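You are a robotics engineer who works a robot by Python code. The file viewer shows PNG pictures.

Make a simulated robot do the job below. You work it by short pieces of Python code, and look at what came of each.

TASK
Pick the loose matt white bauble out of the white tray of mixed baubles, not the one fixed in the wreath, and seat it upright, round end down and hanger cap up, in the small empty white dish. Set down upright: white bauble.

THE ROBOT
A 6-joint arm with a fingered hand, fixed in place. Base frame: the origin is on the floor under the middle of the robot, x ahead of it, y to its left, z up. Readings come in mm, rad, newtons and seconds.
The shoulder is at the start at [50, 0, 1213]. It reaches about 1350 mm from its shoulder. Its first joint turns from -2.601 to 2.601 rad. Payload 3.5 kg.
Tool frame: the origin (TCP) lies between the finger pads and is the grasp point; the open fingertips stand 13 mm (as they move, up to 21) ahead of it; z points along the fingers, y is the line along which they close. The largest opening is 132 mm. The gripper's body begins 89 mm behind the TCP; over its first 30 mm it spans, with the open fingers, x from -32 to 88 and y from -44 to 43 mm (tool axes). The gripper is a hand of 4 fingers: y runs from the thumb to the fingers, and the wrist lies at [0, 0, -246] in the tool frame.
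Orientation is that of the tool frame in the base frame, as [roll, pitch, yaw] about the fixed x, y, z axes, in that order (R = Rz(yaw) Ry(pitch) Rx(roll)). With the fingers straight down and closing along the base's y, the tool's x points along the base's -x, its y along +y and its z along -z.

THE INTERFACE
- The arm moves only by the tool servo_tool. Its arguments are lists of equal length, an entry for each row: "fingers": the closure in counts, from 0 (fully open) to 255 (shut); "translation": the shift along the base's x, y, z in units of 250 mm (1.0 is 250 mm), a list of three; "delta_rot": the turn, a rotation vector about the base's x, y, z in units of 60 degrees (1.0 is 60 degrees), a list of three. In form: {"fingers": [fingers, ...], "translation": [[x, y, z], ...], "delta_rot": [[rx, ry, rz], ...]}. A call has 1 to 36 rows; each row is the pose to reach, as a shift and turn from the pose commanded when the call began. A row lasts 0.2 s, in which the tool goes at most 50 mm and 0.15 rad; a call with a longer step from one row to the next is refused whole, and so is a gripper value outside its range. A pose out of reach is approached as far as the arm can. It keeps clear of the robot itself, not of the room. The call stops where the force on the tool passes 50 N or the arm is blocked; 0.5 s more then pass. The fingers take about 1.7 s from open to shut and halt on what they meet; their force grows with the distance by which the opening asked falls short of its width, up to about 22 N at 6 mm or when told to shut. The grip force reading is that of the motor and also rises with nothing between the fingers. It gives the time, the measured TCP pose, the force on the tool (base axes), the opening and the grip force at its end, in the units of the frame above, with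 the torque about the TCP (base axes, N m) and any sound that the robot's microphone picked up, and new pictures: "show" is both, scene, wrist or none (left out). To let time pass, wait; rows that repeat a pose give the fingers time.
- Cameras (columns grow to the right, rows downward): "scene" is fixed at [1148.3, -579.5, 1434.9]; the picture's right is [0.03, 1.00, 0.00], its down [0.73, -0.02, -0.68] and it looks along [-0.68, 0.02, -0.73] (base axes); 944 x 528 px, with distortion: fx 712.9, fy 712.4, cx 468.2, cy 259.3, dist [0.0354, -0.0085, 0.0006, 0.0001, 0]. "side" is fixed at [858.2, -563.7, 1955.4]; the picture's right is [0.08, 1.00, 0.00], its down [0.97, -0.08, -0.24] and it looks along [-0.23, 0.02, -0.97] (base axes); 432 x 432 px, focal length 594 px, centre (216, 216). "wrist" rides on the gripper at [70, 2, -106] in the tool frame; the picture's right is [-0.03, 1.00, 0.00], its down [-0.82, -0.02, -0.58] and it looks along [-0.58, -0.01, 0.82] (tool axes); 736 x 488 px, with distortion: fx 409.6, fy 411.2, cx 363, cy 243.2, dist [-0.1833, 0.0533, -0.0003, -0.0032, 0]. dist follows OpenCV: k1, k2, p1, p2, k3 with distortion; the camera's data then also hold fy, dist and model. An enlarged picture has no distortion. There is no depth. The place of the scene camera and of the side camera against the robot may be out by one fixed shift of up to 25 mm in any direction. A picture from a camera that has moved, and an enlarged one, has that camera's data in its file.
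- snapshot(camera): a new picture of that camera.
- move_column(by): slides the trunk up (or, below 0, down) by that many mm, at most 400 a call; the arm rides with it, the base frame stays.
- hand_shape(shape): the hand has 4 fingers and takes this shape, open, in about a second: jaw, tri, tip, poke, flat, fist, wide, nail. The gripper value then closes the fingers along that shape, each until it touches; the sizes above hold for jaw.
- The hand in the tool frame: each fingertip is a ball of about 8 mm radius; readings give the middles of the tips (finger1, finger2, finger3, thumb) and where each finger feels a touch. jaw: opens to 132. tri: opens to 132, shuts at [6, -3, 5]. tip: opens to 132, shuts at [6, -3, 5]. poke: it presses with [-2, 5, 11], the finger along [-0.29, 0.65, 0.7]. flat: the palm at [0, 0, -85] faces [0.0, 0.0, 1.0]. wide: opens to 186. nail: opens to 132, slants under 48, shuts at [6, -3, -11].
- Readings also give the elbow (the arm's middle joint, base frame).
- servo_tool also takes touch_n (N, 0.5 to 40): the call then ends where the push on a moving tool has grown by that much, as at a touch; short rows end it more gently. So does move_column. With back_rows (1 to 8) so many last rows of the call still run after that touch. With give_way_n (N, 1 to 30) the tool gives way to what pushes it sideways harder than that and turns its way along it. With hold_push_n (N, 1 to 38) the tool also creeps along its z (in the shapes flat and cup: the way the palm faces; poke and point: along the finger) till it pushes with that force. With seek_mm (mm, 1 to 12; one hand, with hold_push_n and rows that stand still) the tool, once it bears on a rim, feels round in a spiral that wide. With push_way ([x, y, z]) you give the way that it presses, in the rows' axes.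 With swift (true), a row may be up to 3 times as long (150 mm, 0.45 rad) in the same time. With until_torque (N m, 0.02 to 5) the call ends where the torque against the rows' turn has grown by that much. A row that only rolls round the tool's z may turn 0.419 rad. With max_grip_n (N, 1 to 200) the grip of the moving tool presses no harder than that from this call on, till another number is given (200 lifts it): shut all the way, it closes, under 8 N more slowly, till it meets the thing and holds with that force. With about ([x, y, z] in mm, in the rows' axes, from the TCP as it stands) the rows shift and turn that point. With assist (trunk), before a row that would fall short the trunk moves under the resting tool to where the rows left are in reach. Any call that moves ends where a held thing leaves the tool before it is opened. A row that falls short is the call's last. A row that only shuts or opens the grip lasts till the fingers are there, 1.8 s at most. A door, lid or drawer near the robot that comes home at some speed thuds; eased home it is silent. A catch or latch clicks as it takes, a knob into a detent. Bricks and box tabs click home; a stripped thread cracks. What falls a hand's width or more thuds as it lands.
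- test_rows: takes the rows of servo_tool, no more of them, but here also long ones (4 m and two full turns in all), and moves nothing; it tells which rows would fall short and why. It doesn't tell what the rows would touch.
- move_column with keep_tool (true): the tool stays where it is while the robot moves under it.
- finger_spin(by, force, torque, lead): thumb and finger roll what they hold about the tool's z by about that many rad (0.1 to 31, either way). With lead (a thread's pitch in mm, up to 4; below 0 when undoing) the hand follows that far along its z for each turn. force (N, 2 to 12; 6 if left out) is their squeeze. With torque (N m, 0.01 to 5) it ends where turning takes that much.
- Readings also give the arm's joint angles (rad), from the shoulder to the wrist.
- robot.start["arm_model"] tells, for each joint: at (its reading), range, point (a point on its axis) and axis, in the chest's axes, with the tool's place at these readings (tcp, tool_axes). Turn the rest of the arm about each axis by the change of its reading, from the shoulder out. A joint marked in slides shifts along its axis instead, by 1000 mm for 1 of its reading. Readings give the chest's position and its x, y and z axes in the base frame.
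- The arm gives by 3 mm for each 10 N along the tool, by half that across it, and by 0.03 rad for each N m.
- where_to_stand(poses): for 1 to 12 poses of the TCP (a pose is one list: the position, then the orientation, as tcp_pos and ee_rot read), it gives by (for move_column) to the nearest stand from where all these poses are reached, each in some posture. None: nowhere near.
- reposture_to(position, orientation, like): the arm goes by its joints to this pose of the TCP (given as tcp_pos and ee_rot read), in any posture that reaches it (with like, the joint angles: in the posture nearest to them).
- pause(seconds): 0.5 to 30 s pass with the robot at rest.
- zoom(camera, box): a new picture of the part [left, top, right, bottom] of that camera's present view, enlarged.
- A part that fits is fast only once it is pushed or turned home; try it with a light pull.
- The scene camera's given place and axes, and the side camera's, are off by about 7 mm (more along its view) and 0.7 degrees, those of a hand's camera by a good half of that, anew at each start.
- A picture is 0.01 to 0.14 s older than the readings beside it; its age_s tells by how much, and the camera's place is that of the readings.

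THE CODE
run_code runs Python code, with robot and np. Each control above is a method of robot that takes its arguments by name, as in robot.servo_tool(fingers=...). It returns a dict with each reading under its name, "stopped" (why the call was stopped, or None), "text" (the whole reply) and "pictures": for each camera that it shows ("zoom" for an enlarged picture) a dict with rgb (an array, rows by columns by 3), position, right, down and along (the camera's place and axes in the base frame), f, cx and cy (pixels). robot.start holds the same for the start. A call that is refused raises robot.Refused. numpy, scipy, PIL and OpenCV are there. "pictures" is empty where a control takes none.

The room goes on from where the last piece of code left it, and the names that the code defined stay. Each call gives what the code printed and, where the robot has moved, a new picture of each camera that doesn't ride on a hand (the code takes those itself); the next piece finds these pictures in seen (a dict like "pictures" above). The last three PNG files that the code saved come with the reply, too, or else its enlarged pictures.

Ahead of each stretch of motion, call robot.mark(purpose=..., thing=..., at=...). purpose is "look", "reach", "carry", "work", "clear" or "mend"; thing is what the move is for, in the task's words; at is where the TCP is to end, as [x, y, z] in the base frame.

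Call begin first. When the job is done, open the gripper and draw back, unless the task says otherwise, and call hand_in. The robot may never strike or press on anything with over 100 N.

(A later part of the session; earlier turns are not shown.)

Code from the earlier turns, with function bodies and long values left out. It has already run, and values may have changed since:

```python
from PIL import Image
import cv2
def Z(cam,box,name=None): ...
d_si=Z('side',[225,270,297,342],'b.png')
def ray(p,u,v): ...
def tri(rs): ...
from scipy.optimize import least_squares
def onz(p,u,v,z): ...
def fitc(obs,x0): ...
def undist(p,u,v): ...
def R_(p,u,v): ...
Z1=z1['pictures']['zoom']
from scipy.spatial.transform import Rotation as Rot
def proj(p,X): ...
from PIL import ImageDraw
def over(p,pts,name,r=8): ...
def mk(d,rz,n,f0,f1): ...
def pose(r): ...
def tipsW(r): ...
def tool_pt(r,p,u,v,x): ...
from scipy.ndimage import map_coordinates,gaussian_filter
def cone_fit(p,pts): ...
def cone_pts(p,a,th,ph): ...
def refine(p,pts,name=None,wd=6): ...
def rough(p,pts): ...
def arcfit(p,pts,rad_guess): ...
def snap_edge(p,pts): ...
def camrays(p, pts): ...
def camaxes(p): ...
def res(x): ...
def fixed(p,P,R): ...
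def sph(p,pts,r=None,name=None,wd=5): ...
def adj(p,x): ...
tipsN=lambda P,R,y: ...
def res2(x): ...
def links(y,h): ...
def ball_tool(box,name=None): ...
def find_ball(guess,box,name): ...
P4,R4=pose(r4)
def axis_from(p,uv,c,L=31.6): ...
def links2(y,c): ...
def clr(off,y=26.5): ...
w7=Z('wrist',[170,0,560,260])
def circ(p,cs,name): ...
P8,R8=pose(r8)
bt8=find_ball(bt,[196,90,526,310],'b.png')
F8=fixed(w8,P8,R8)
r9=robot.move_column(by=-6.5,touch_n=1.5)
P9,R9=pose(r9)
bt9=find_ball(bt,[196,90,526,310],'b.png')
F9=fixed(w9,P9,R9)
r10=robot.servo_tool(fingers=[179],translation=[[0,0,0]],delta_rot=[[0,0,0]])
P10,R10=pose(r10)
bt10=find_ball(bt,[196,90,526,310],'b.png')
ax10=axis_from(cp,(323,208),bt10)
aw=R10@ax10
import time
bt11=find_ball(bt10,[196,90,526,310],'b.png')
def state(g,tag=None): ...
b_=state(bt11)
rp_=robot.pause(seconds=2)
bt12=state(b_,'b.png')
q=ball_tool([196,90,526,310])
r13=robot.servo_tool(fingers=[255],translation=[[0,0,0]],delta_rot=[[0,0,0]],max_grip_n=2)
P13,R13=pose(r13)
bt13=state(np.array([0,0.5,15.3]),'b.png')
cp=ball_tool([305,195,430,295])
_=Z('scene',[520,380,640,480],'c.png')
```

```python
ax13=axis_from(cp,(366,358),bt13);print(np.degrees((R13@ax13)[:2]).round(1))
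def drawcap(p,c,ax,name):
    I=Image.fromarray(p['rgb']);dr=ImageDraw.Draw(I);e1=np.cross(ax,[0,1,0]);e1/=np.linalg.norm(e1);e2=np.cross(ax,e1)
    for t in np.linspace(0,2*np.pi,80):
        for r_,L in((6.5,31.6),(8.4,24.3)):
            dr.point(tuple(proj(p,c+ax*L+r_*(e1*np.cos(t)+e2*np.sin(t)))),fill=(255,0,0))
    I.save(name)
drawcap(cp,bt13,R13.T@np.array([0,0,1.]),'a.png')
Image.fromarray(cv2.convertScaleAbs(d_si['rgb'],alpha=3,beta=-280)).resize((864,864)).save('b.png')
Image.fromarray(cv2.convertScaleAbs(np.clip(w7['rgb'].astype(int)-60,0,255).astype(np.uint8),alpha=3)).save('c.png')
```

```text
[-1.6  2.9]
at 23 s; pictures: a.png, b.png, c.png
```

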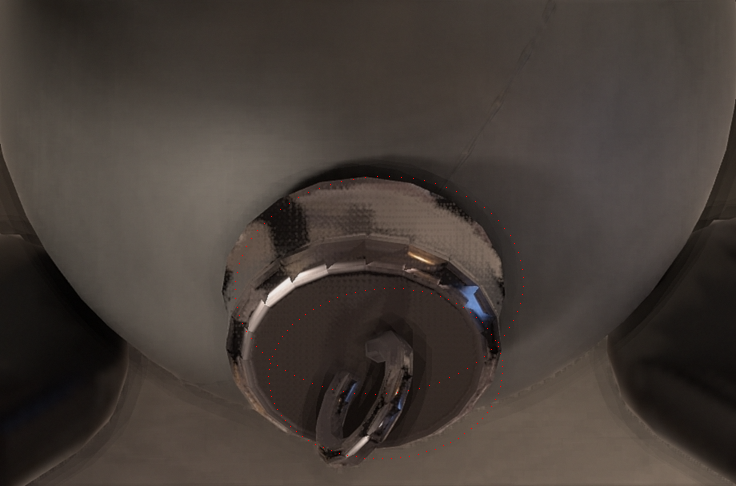

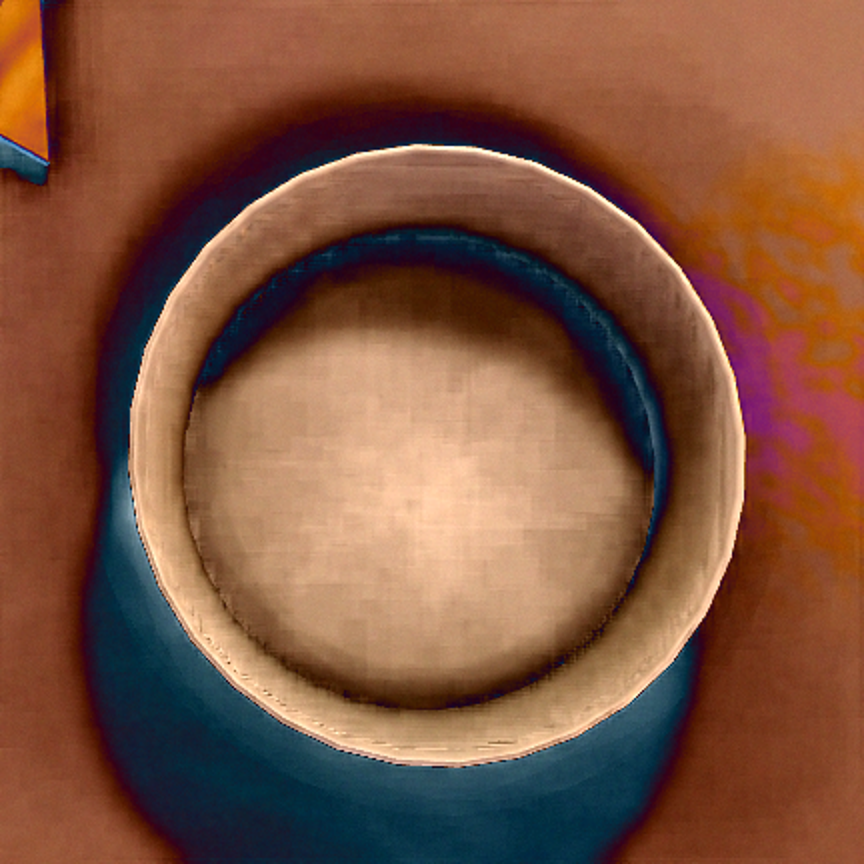

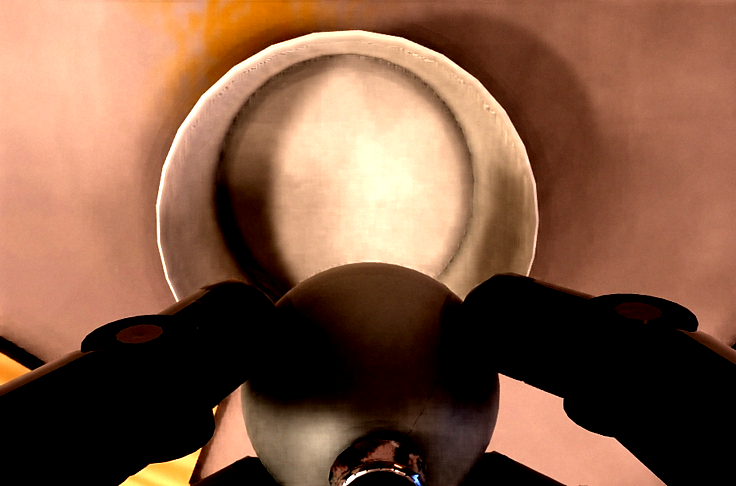

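```python
aw=R13@ax13;aw[1]+=np.radians(0.3);aw/=np.linalg.norm(aw)
rv=np.cross(aw,[0,0,1]);rv=rv/np.linalg.norm(rv)*np.arccos(aw[2]);print(np.degrees(rv))
n=5;s=np.arange(1,n+1)/n;s=s*s*(3-2*s);L=bt13+[0,0,246.4]
dz=[(Rot.from_rotvec(rv*t).as_matrix()@R13@L-R13@L)[2] for t in s];print(dz)
rows=dict(fingers=[255]*n,translation=[[-1.3*t/250,1.8*t/250,z/250] for t,z in zip(s,dz)],delta_rot=[list(np.degrees(rv)*t/60) for t in s],about=list(R13@bt13))
robot.mark(purpose='mend',thing='white bauble',at=[773.5,-469,781.6])
r14=robot.move_column(by=round(-dz[-1]+0.2,1));print(r14['tcp_pos'],r14['stopped'])
r15=robot.servo_tool(**rows);print(r15['text'])
P15,R15=pose(r15)
bt15=state(bt13,'b.png');print(bt15,P15+R15@bt15)
cp=ball_tool([305,195,430,295]);Image.fromarray(cp['rgb']).save('c.png');drawcap(cp,bt15,R15.T@np.array([0,0,1.]),'a.png')
```

```text
[ 3.17823195  1.55063074 -0.        ]
[np.float64(-0.14411311335754817), np.float64(-0.44438612389905074), np.float64(-0.7226793228859947), np.float64(-0.8886716763151412), np.float64(-0.9400435753794341)]
[774.3, -468.8, 783.8] None
time_s: 25.3
tcp_pos: [772.1, -467.6, 782.9]
ee_rot: [-3.14, 0.027, 1.421]
force: [-0.5, -0.3, 0.0]
ft_torque: [0.0, -0.02, -0.04]
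grip_width: 33.3
finger_force: 1.9
shape: jaw
fingertips: [[18.3, 24.3, 5.2], [-17.4, 24.0, 4.9], [-18.3, -23.0, 5.0], [19.5, -23.9, 5.3]]
touch: [[14.9, 18.9, 6.9], [-14.8, 18.5, 6.4], [-15.0, -18.9, 6.5], [15.0, -18.5, 7.3]]
joint angles: [0.567, 0.0, 0.188, 0.188, -0.026, -1.562, -0.419]
elbow: [688.0, -407.8, 1030.6]
joints allow a turn about the tool's z of: [3.316, -2.443]
trunk travel left (down, up): [-695.0, 275.0]
chest position: [0.8, 0.2, 1029.9]
chest axes: [[1.0, 0.0, 0.0], [0.0, 1.0, -0.0001], [0.0, 0.0001, 1.0]]
[-1.04439032  0.08200499 15.32835508] [ 771.93938569 -469.05009733  767.60531575]
at 25 s; pictures: scene, side, b.png, c.png, a.png
```

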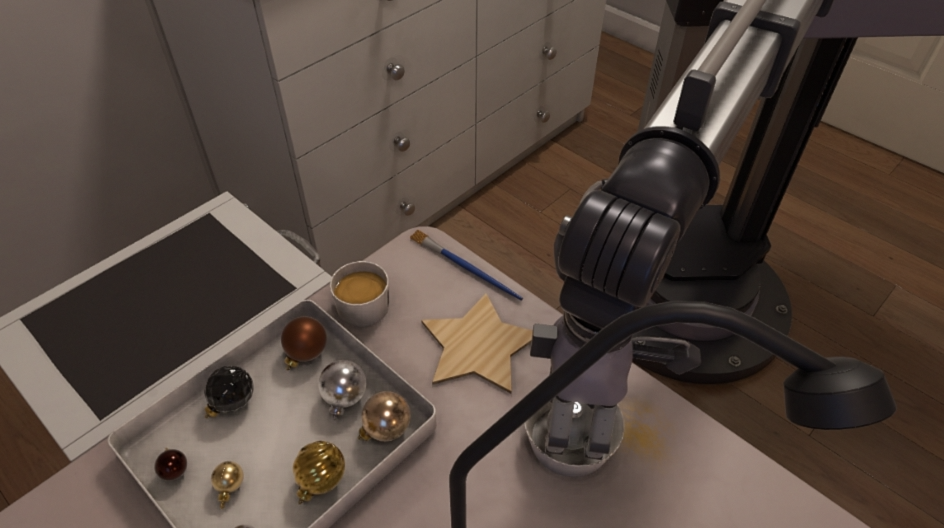

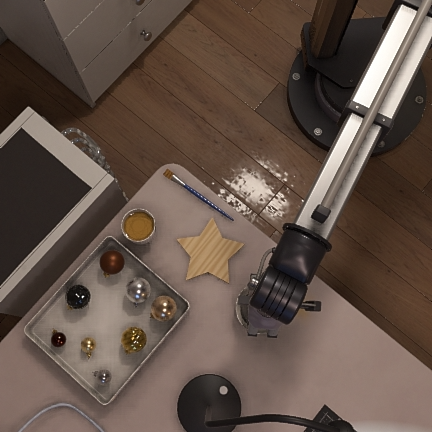

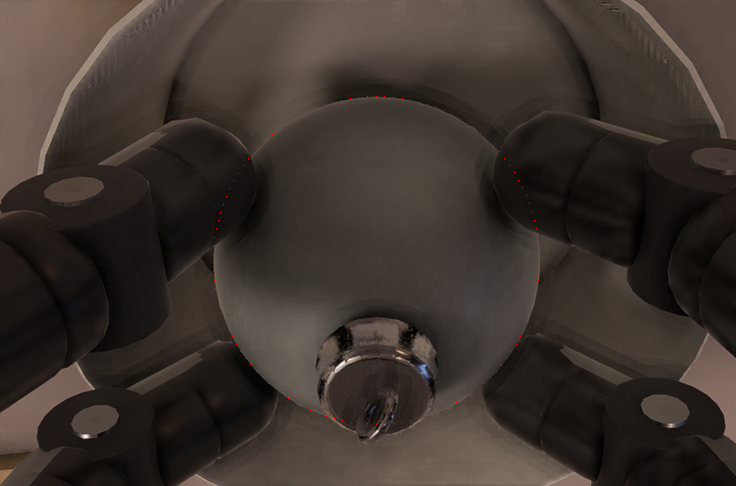

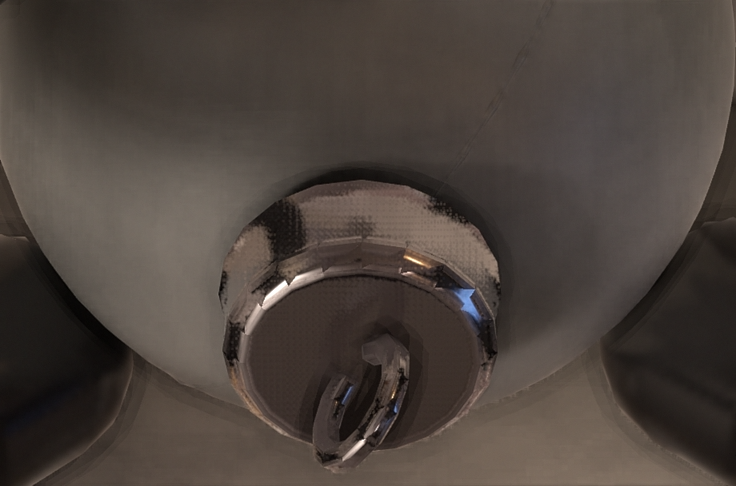

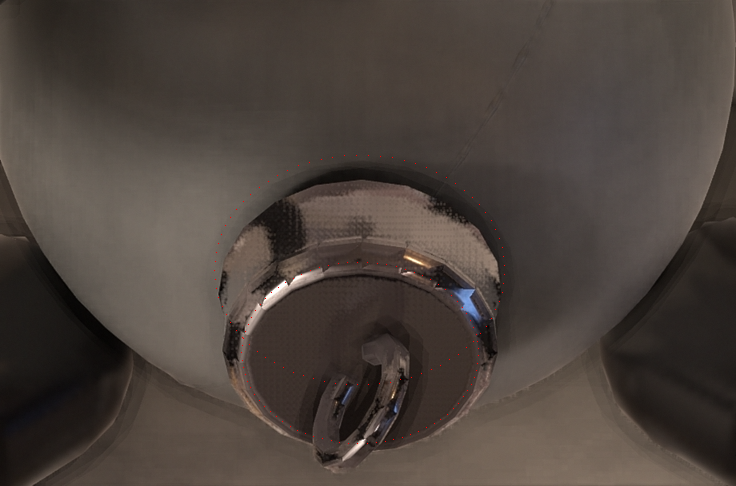

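```python
w15=Z('wrist',[130,0,600,320]);F15=fixed(w15,P15,R15)
def rimfit(F,name=None):
    X=np.array([773.5,-468.6,778.3]);im=gaussian_filter(F['rgb'].astype(float).sum(2),0.8)
    for wd in(9,3):
        E=[];c2=proj(F,X)
        for t in np.radians(np.r_[np.arange(15,155,2),np.arange(245,282,2)]):
            q=proj(F,X+[49.8*np.cos(t),49.8*np.sin(t),0]);n_=(q-c2)/np.linalg.norm(q-c2);s_=np.arange(-wd,wd+.01,.2);L=q+s_[:,None]*n_
            if L[:,1].max()>im.shape[0]-2: continue
            g=np.gradient(map_coordinates(im,[L[:,1],L[:,0]],order=1));E.append(L[g.argmin()] if t<3 else L[np.abs(g).argmax()])
        r=least_squares(lambda X:[np.linalg.norm(onz(F,u,v,X[2])[:2]-X[:2])-49.8 for u,v in E],X,loss='cauchy',f_scale=.2);X=r.x
    if name: circ(F,[(X,49.8)],name)
    return X,np.median(np.abs(r.fun))
for F,C,nm in((F8,P8+R8@bt8,None),(F9,P9+R9@bt9,'a.png'),(F15,P15+R15@bt15,'b.png')):
    X,e=rimfit(F,nm);print(X.round(2),round(e,2),(C-X).round(2))
```

```text
[ 772.44 -468.72  778.02] 0.09 [ 1.89 -4.04 -5.86]
[ 773.73 -467.77  777.44] 0.08 [  1.88  -3.85 -11.17]
[ 773.29 -467.56  777.95] 0.06 [ -1.35  -1.49 -10.34]
at 25 s; pictures: a.png, b.png
```

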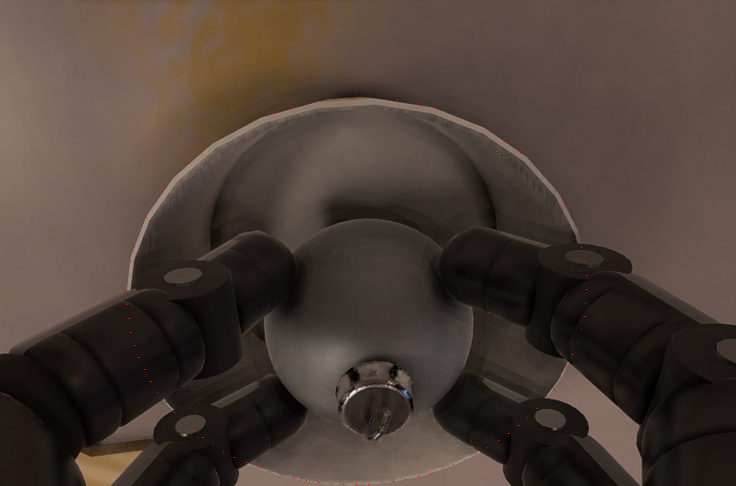

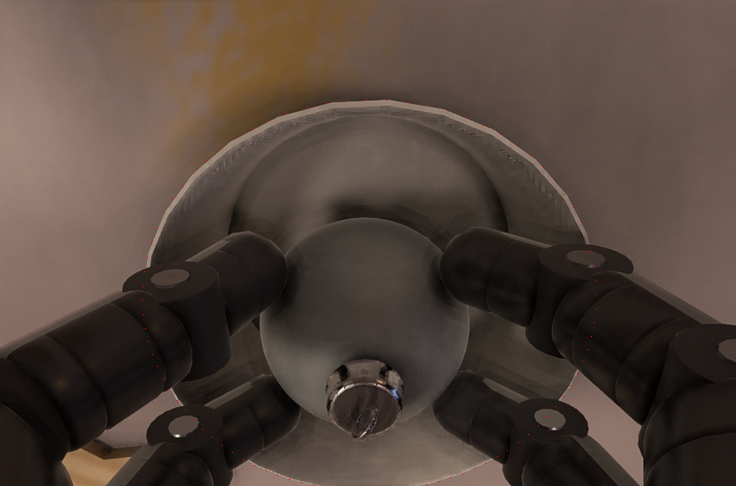

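```python
robot.mark(purpose='mend',thing='white bauble',at=[772.5,-468,782])
r16=robot.move_column(by=-0.6);print(r16['tcp_pos'],r16['force'],r16['stopped'])
r17=robot.servo_tool(fingers=[255]*2,translation=[[0,0,0]]*2,delta_rot=[[0,0,0]]*2,max_grip_n=1);print(r17['text'])
P17,R17=pose(r17);bt17=state(bt15);F17=fixed(Z('wrist',[130,0,600,320]),P17,R17);X,e=rimfit(F17);print(bt17,(P17+R17@bt17-X).round(2))
cp=ball_tool([305,195,430,295]);drawcap(cp,bt17,R17.T@np.array([0,0,1.]),'a.png')
```

```text
[771.9, -468.2, 783.6] [-0.2, -0.5, 1.4] None
time_s: 26.5
tcp_pos: [771.8, -468.1, 783.8]
ee_rot: [-3.138, 0.027, 1.421]
force: [0.2, 0.1, 1.7]
mean force: [-0.15, -0.61, 0.39]
ft_torque: [-0.03, 0.0, 0.02]
grip_width: 32.8
finger_force: 1.4
shape: jaw
fingertips: [[18.3, 24.3, 5.2], [-17.4, 24.0, 4.9], [-18.3, -23.0, 5.0], [19.5, -23.9, 5.3]]
touch: [[14.6, 19.2, 6.9], [-14.6, 19.1, 7.0], [-15.1, -18.6, 6.8], [14.3, -19.2, 6.8]]
joint angles: [0.567, 0.0, 0.188, 0.188, -0.028, -1.562, -0.417]
elbow: [688.6, -407.2, 1030.2]
joints allow a turn about the tool's z of: [3.316, -2.443]
trunk travel left (down, up): [-694.0, 276.0]
chest position: [-0.0, 0.0, 1028.6]
chest axes: [[1.0, 0.0, 0.0001], [0.0, 1.0, 0.0], [-0.0001, 0.0, 1.0]]
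[-1.03034315  0.03837654 15.39402409] [ -1.23  -1.23 -11.74]
at 27 s; pictures: scene, side, a.png
```

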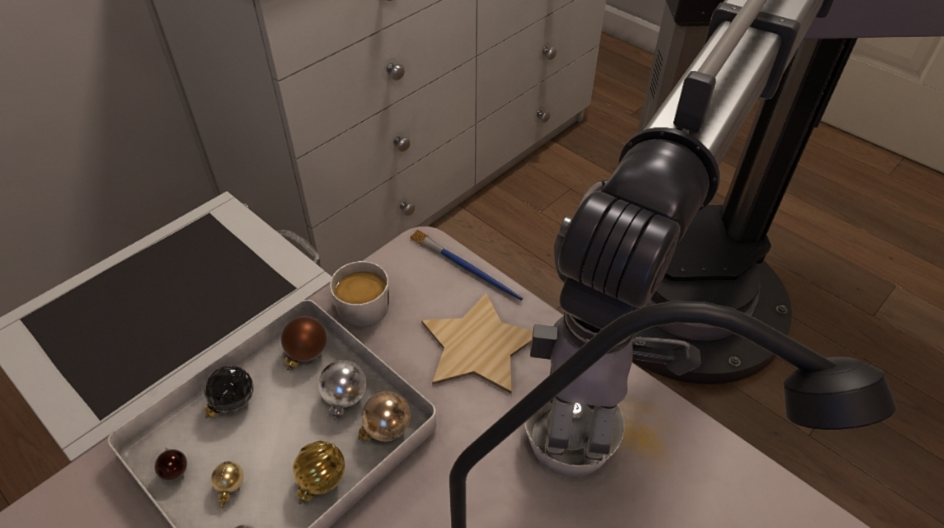

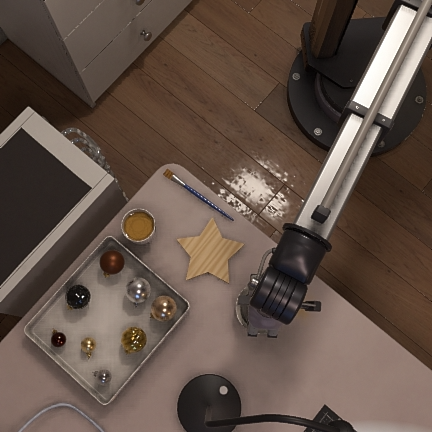

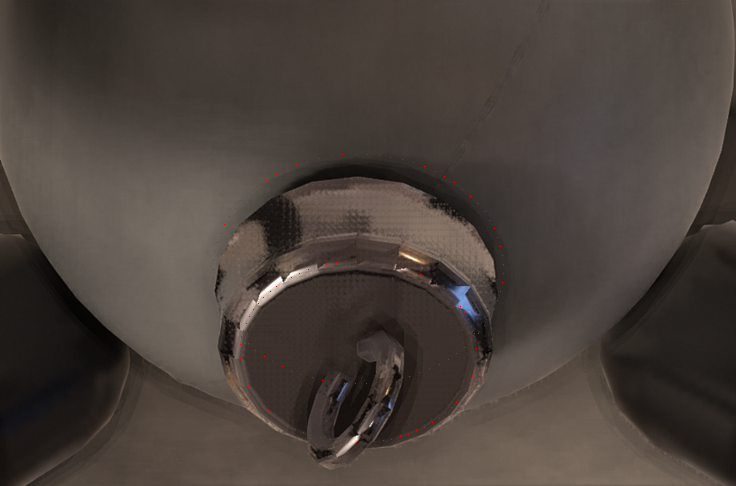

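```python
robot.mark(purpose='clear',thing='white bauble',at=[772,-468,900])
r18=robot.servo_tool(fingers=[181],translation=[[0,0,0]],delta_rot=[[0,0,0]]);print(r18['text'])
P18,R18=pose(r18);b_=bt17
for i in range(4):
    b_=state(b_,'b.png');print(b_.round(2));time.sleep(0.4)
cp=ball_tool([305,195,430,295]);drawcap(cp,b_,R18.T@np.array([0,0,1.]),'a.png')
```

```text
time_s: 27.5
tcp_pos: [771.9, -468.2, 783.7]
ee_rot: [-3.14, 0.027, 1.421]
force: [-0.5, 0.3, 0.5]
mean force: [0.08, 0.1, 0.47]
ft_torque: [-0.02, 0.02, -0.04]
grip_width: 37.3
finger_force: 0.1
shape: jaw
fingertips: [[18.0, 27.3, 6.3], [-17.5, 27.0, 5.3], [-18.2, -27.7, 5.8], [19.2, -26.5, 5.1]]
joint angles: [0.567, 0.0, 0.188, 0.188, -0.028, -1.562, -0.417]
elbow: [688.6, -407.2, 1030.2]
joints allow a turn about the tool's z of: [3.316, -2.443]
trunk travel left (down, up): [-694.0, 276.0]
chest position: [-0.0, 0.0, 1028.5]
chest axes: [[1.0, 0.0, 0.0], [0.0, 1.0, 0.0], [0.0, 0.0, 1.0]]
[-1.    0.13 15.31]
[-0.99  0.14 15.29]
[-0.99  0.14 15.28]
[-0.99  0.14 15.29]
at 28 s; pictures: scene, side, b.png, a.png
```

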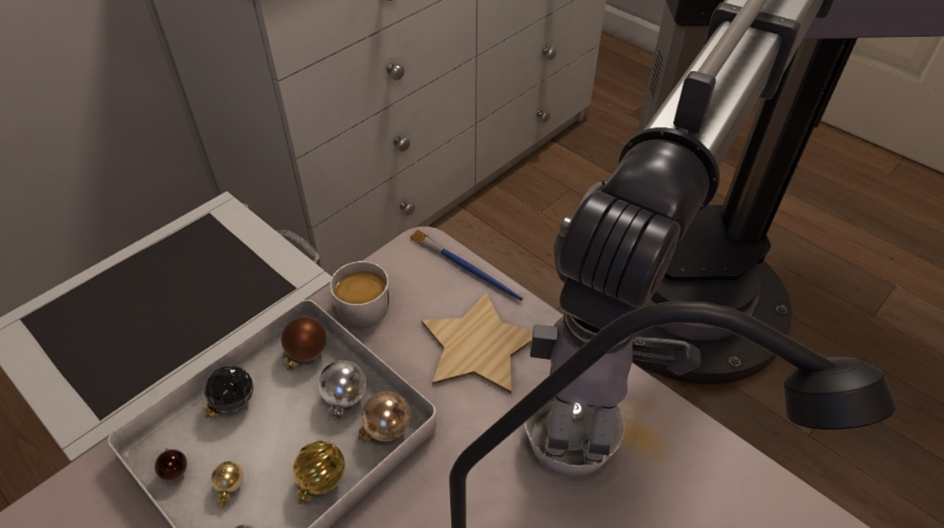

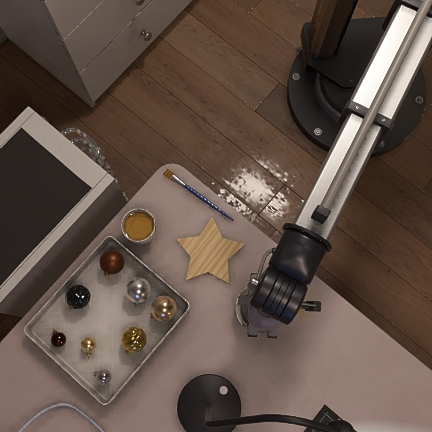

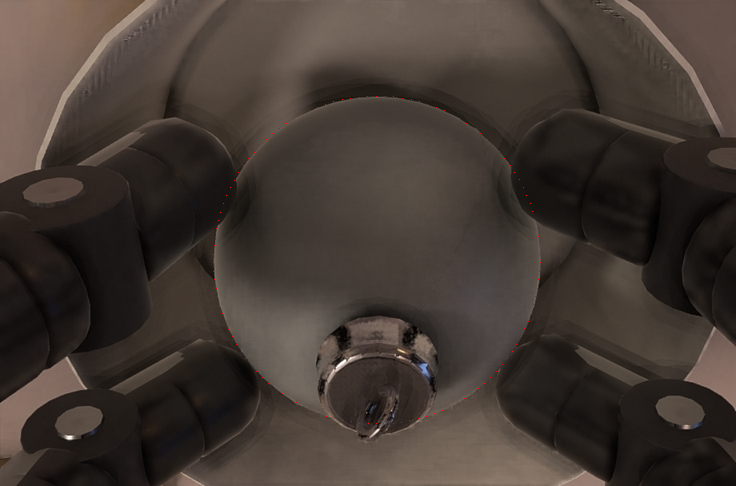

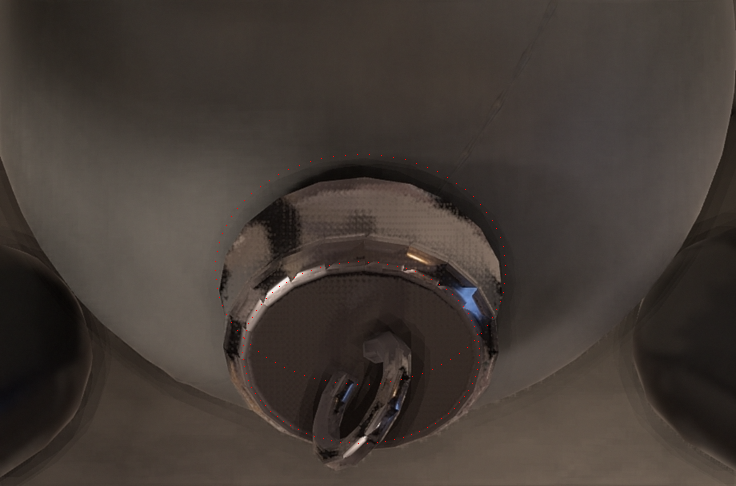

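```python
r19=robot.move_column(by=120);print(r19['text'])
P19,R19=pose(r19);Cf=P18+R18@b_
g=R19.T@(Cf-P19);u,v=proj(robot.snapshot(camera='wrist')['pictures']['wrist'],Cf)
box=[int(u-90),max(0,int(v-60)),int(u+90),max(0,int(v-60))+120]
bf=find_ball(g,box,'b.png');print(Cf,P19+R19@bf)
cp=ball_tool(box);drawcap(cp,bf,R19.T@np.array([0,0,1.]),'a.png')
sA=Z('scene',[500,360,660,480],'c.png')
```

```text
time_s: 29.4
tcp_pos: [772.2, -468.1, 901.9]
ee_rot: [-3.138, 0.027, 1.421]
force: [-0.1, 0.7, 0.2]
ft_torque: [-0.02, 0.03, -0.01]
grip_width: 37.7
finger_force: 0.1
shape: jaw
fingertips: [[18.0, 27.3, 6.3], [-17.5, 27.0, 5.3], [-18.2, -27.7, 5.8], [19.2, -26.5, 5.1]]
joint angles: [0.567, 0.0, 0.188, 0.188, -0.026, -1.562, -0.419]
elbow: [689.5, -409.0, 1147.6]
trunk travel left (down, up): [-814.0, 156.0]
chest position: [-0.3, -0.2, 1148.7]
chest axes: [[1.0, 0.0, -0.0001], [0.0, 1.0, 0.0], [0.0001, 0.0, 1.0]]
[ 771.80194312 -469.60235232  768.44298166] [ 771.84988471 -468.77532386  766.69383745]
at 29 s; pictures: scene, side, b.png, a.png, c.png
```

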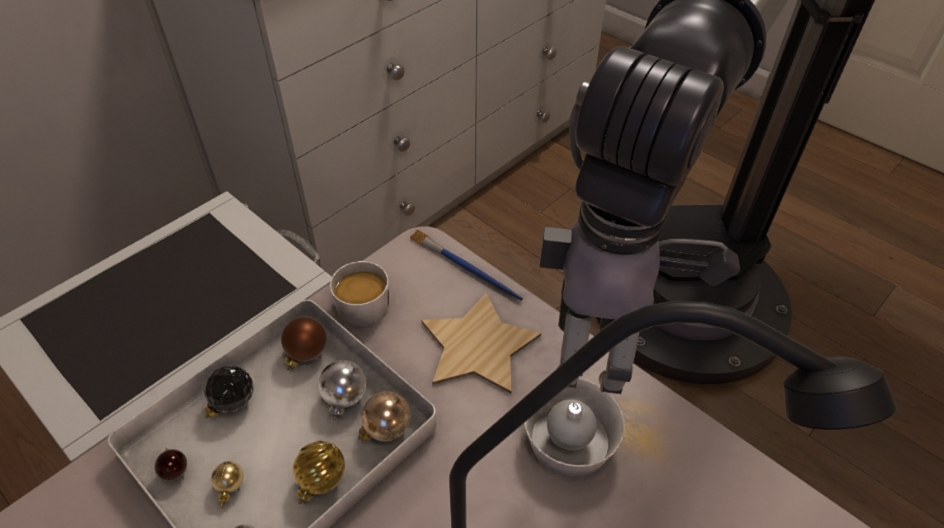

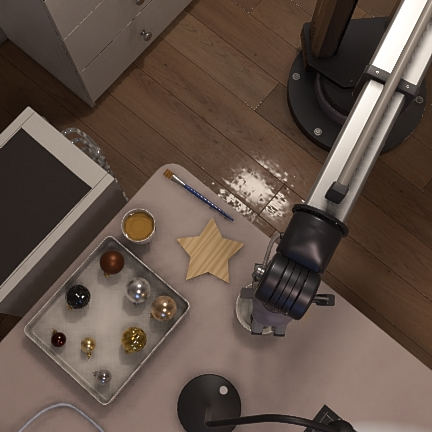

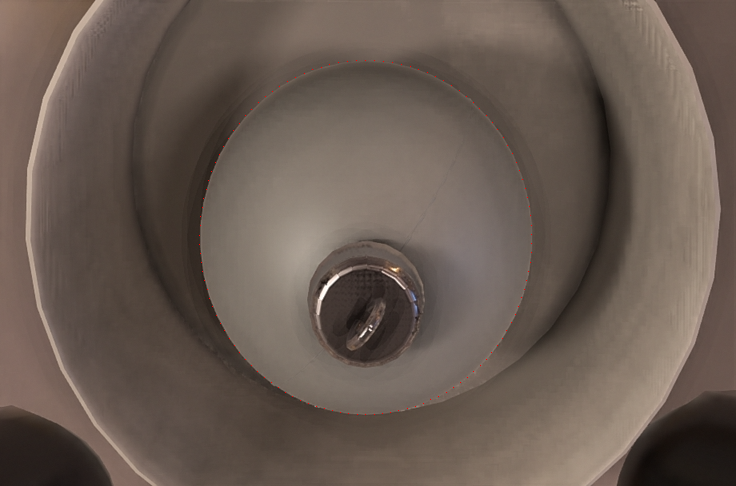

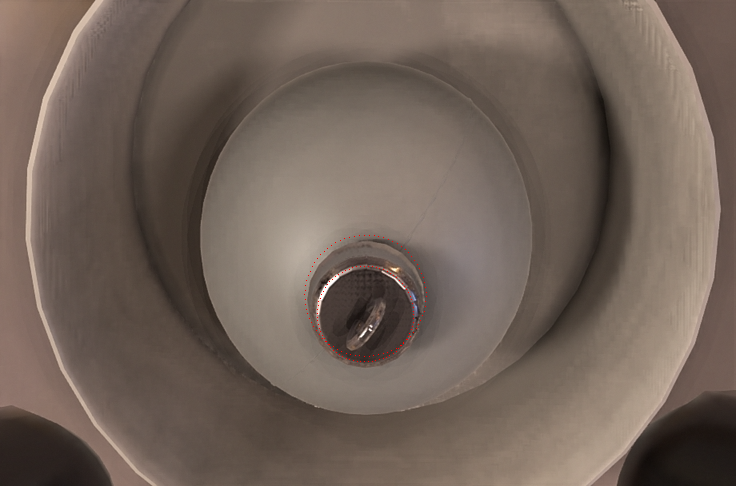

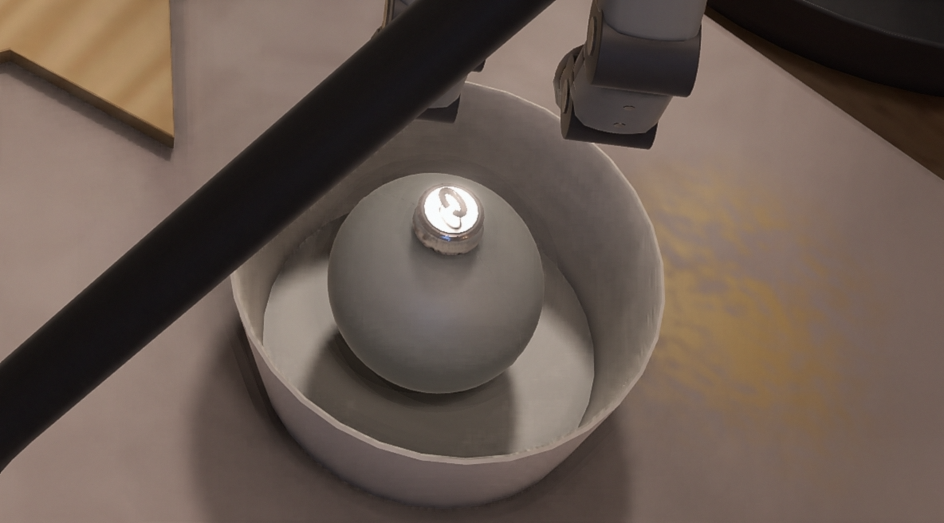

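```python
robot.mark(purpose='clear',thing='white bauble',at=[645,-390,902])
rows=mk([-127,78,0],0,8,181,0)
r20=robot.servo_tool(**rows);print(r20['tcp_pos'],r20['grip_width'],r20['stopped'])
robot.pause(seconds=4)
sB=Z('scene',[500,360,660,480],'a.png')
g0=[(328,283),(543,283),(436,173),(436,392)]
for p in(sA,sB):
    a,th=refine(p,g0);print(proj(p,p['position']+900*a).round(1))
sC=Z('side',[225,270,297,342],'b.png')
Zn=Z('scene',[90,290,450,528]);Image.fromarray(np.vstack([Z1['rgb'],Zn['rgb']])).save('c.png')
```

```text
[643.7, -388.6, 902.6] 120.2 None
[434.9 281.8]
[434.9 281.8]
at 36 s; pictures: scene, side, a.png, b.png, c.png
```

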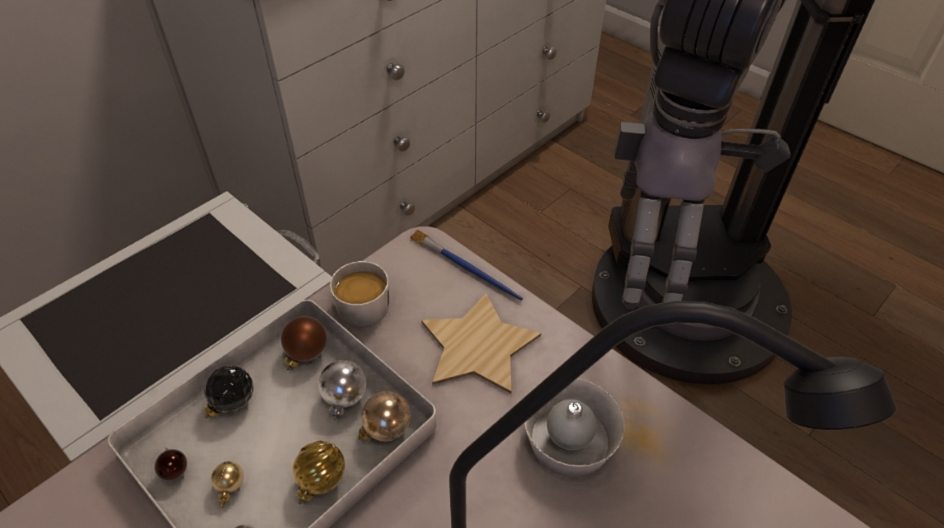

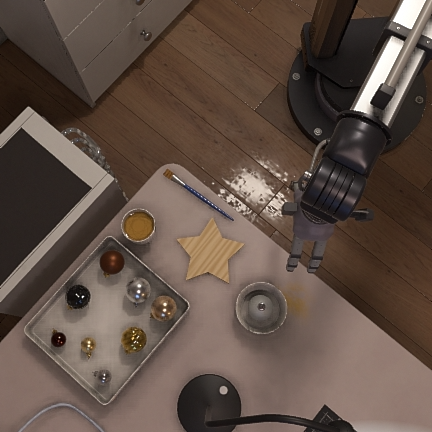

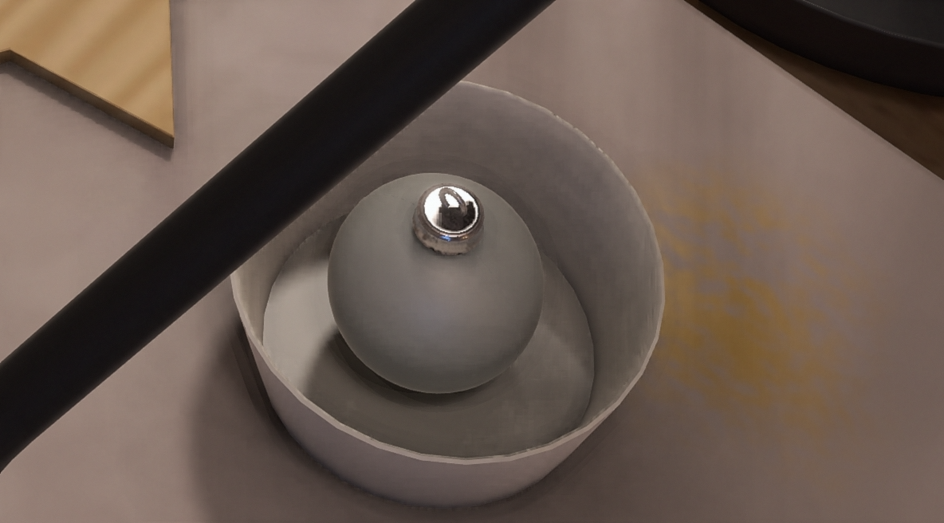

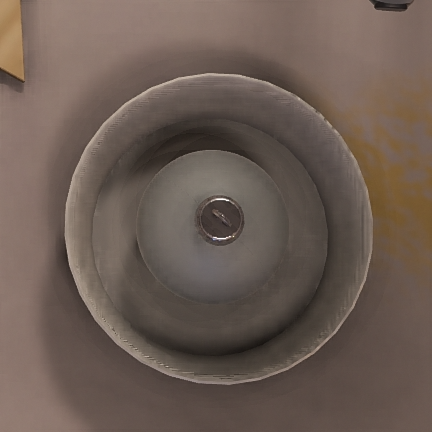

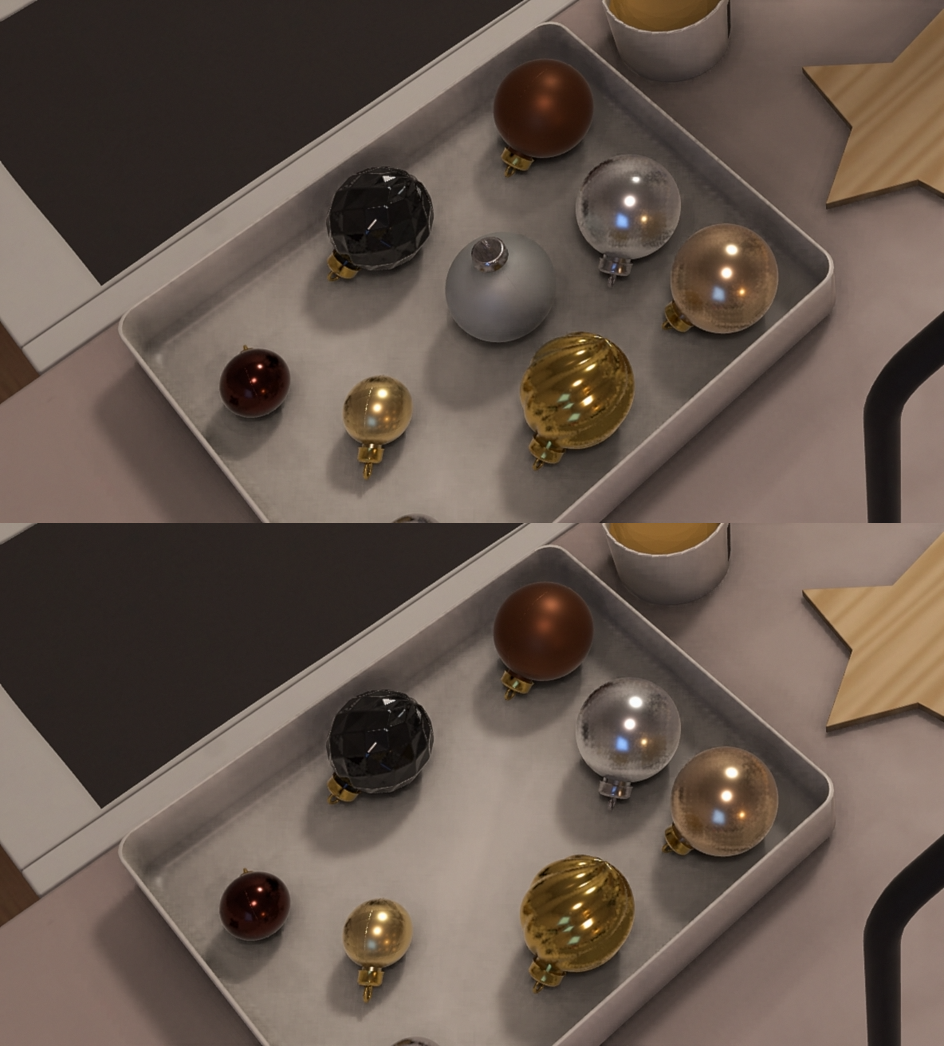

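Request:
hand_in()

```text
Handed in.
```

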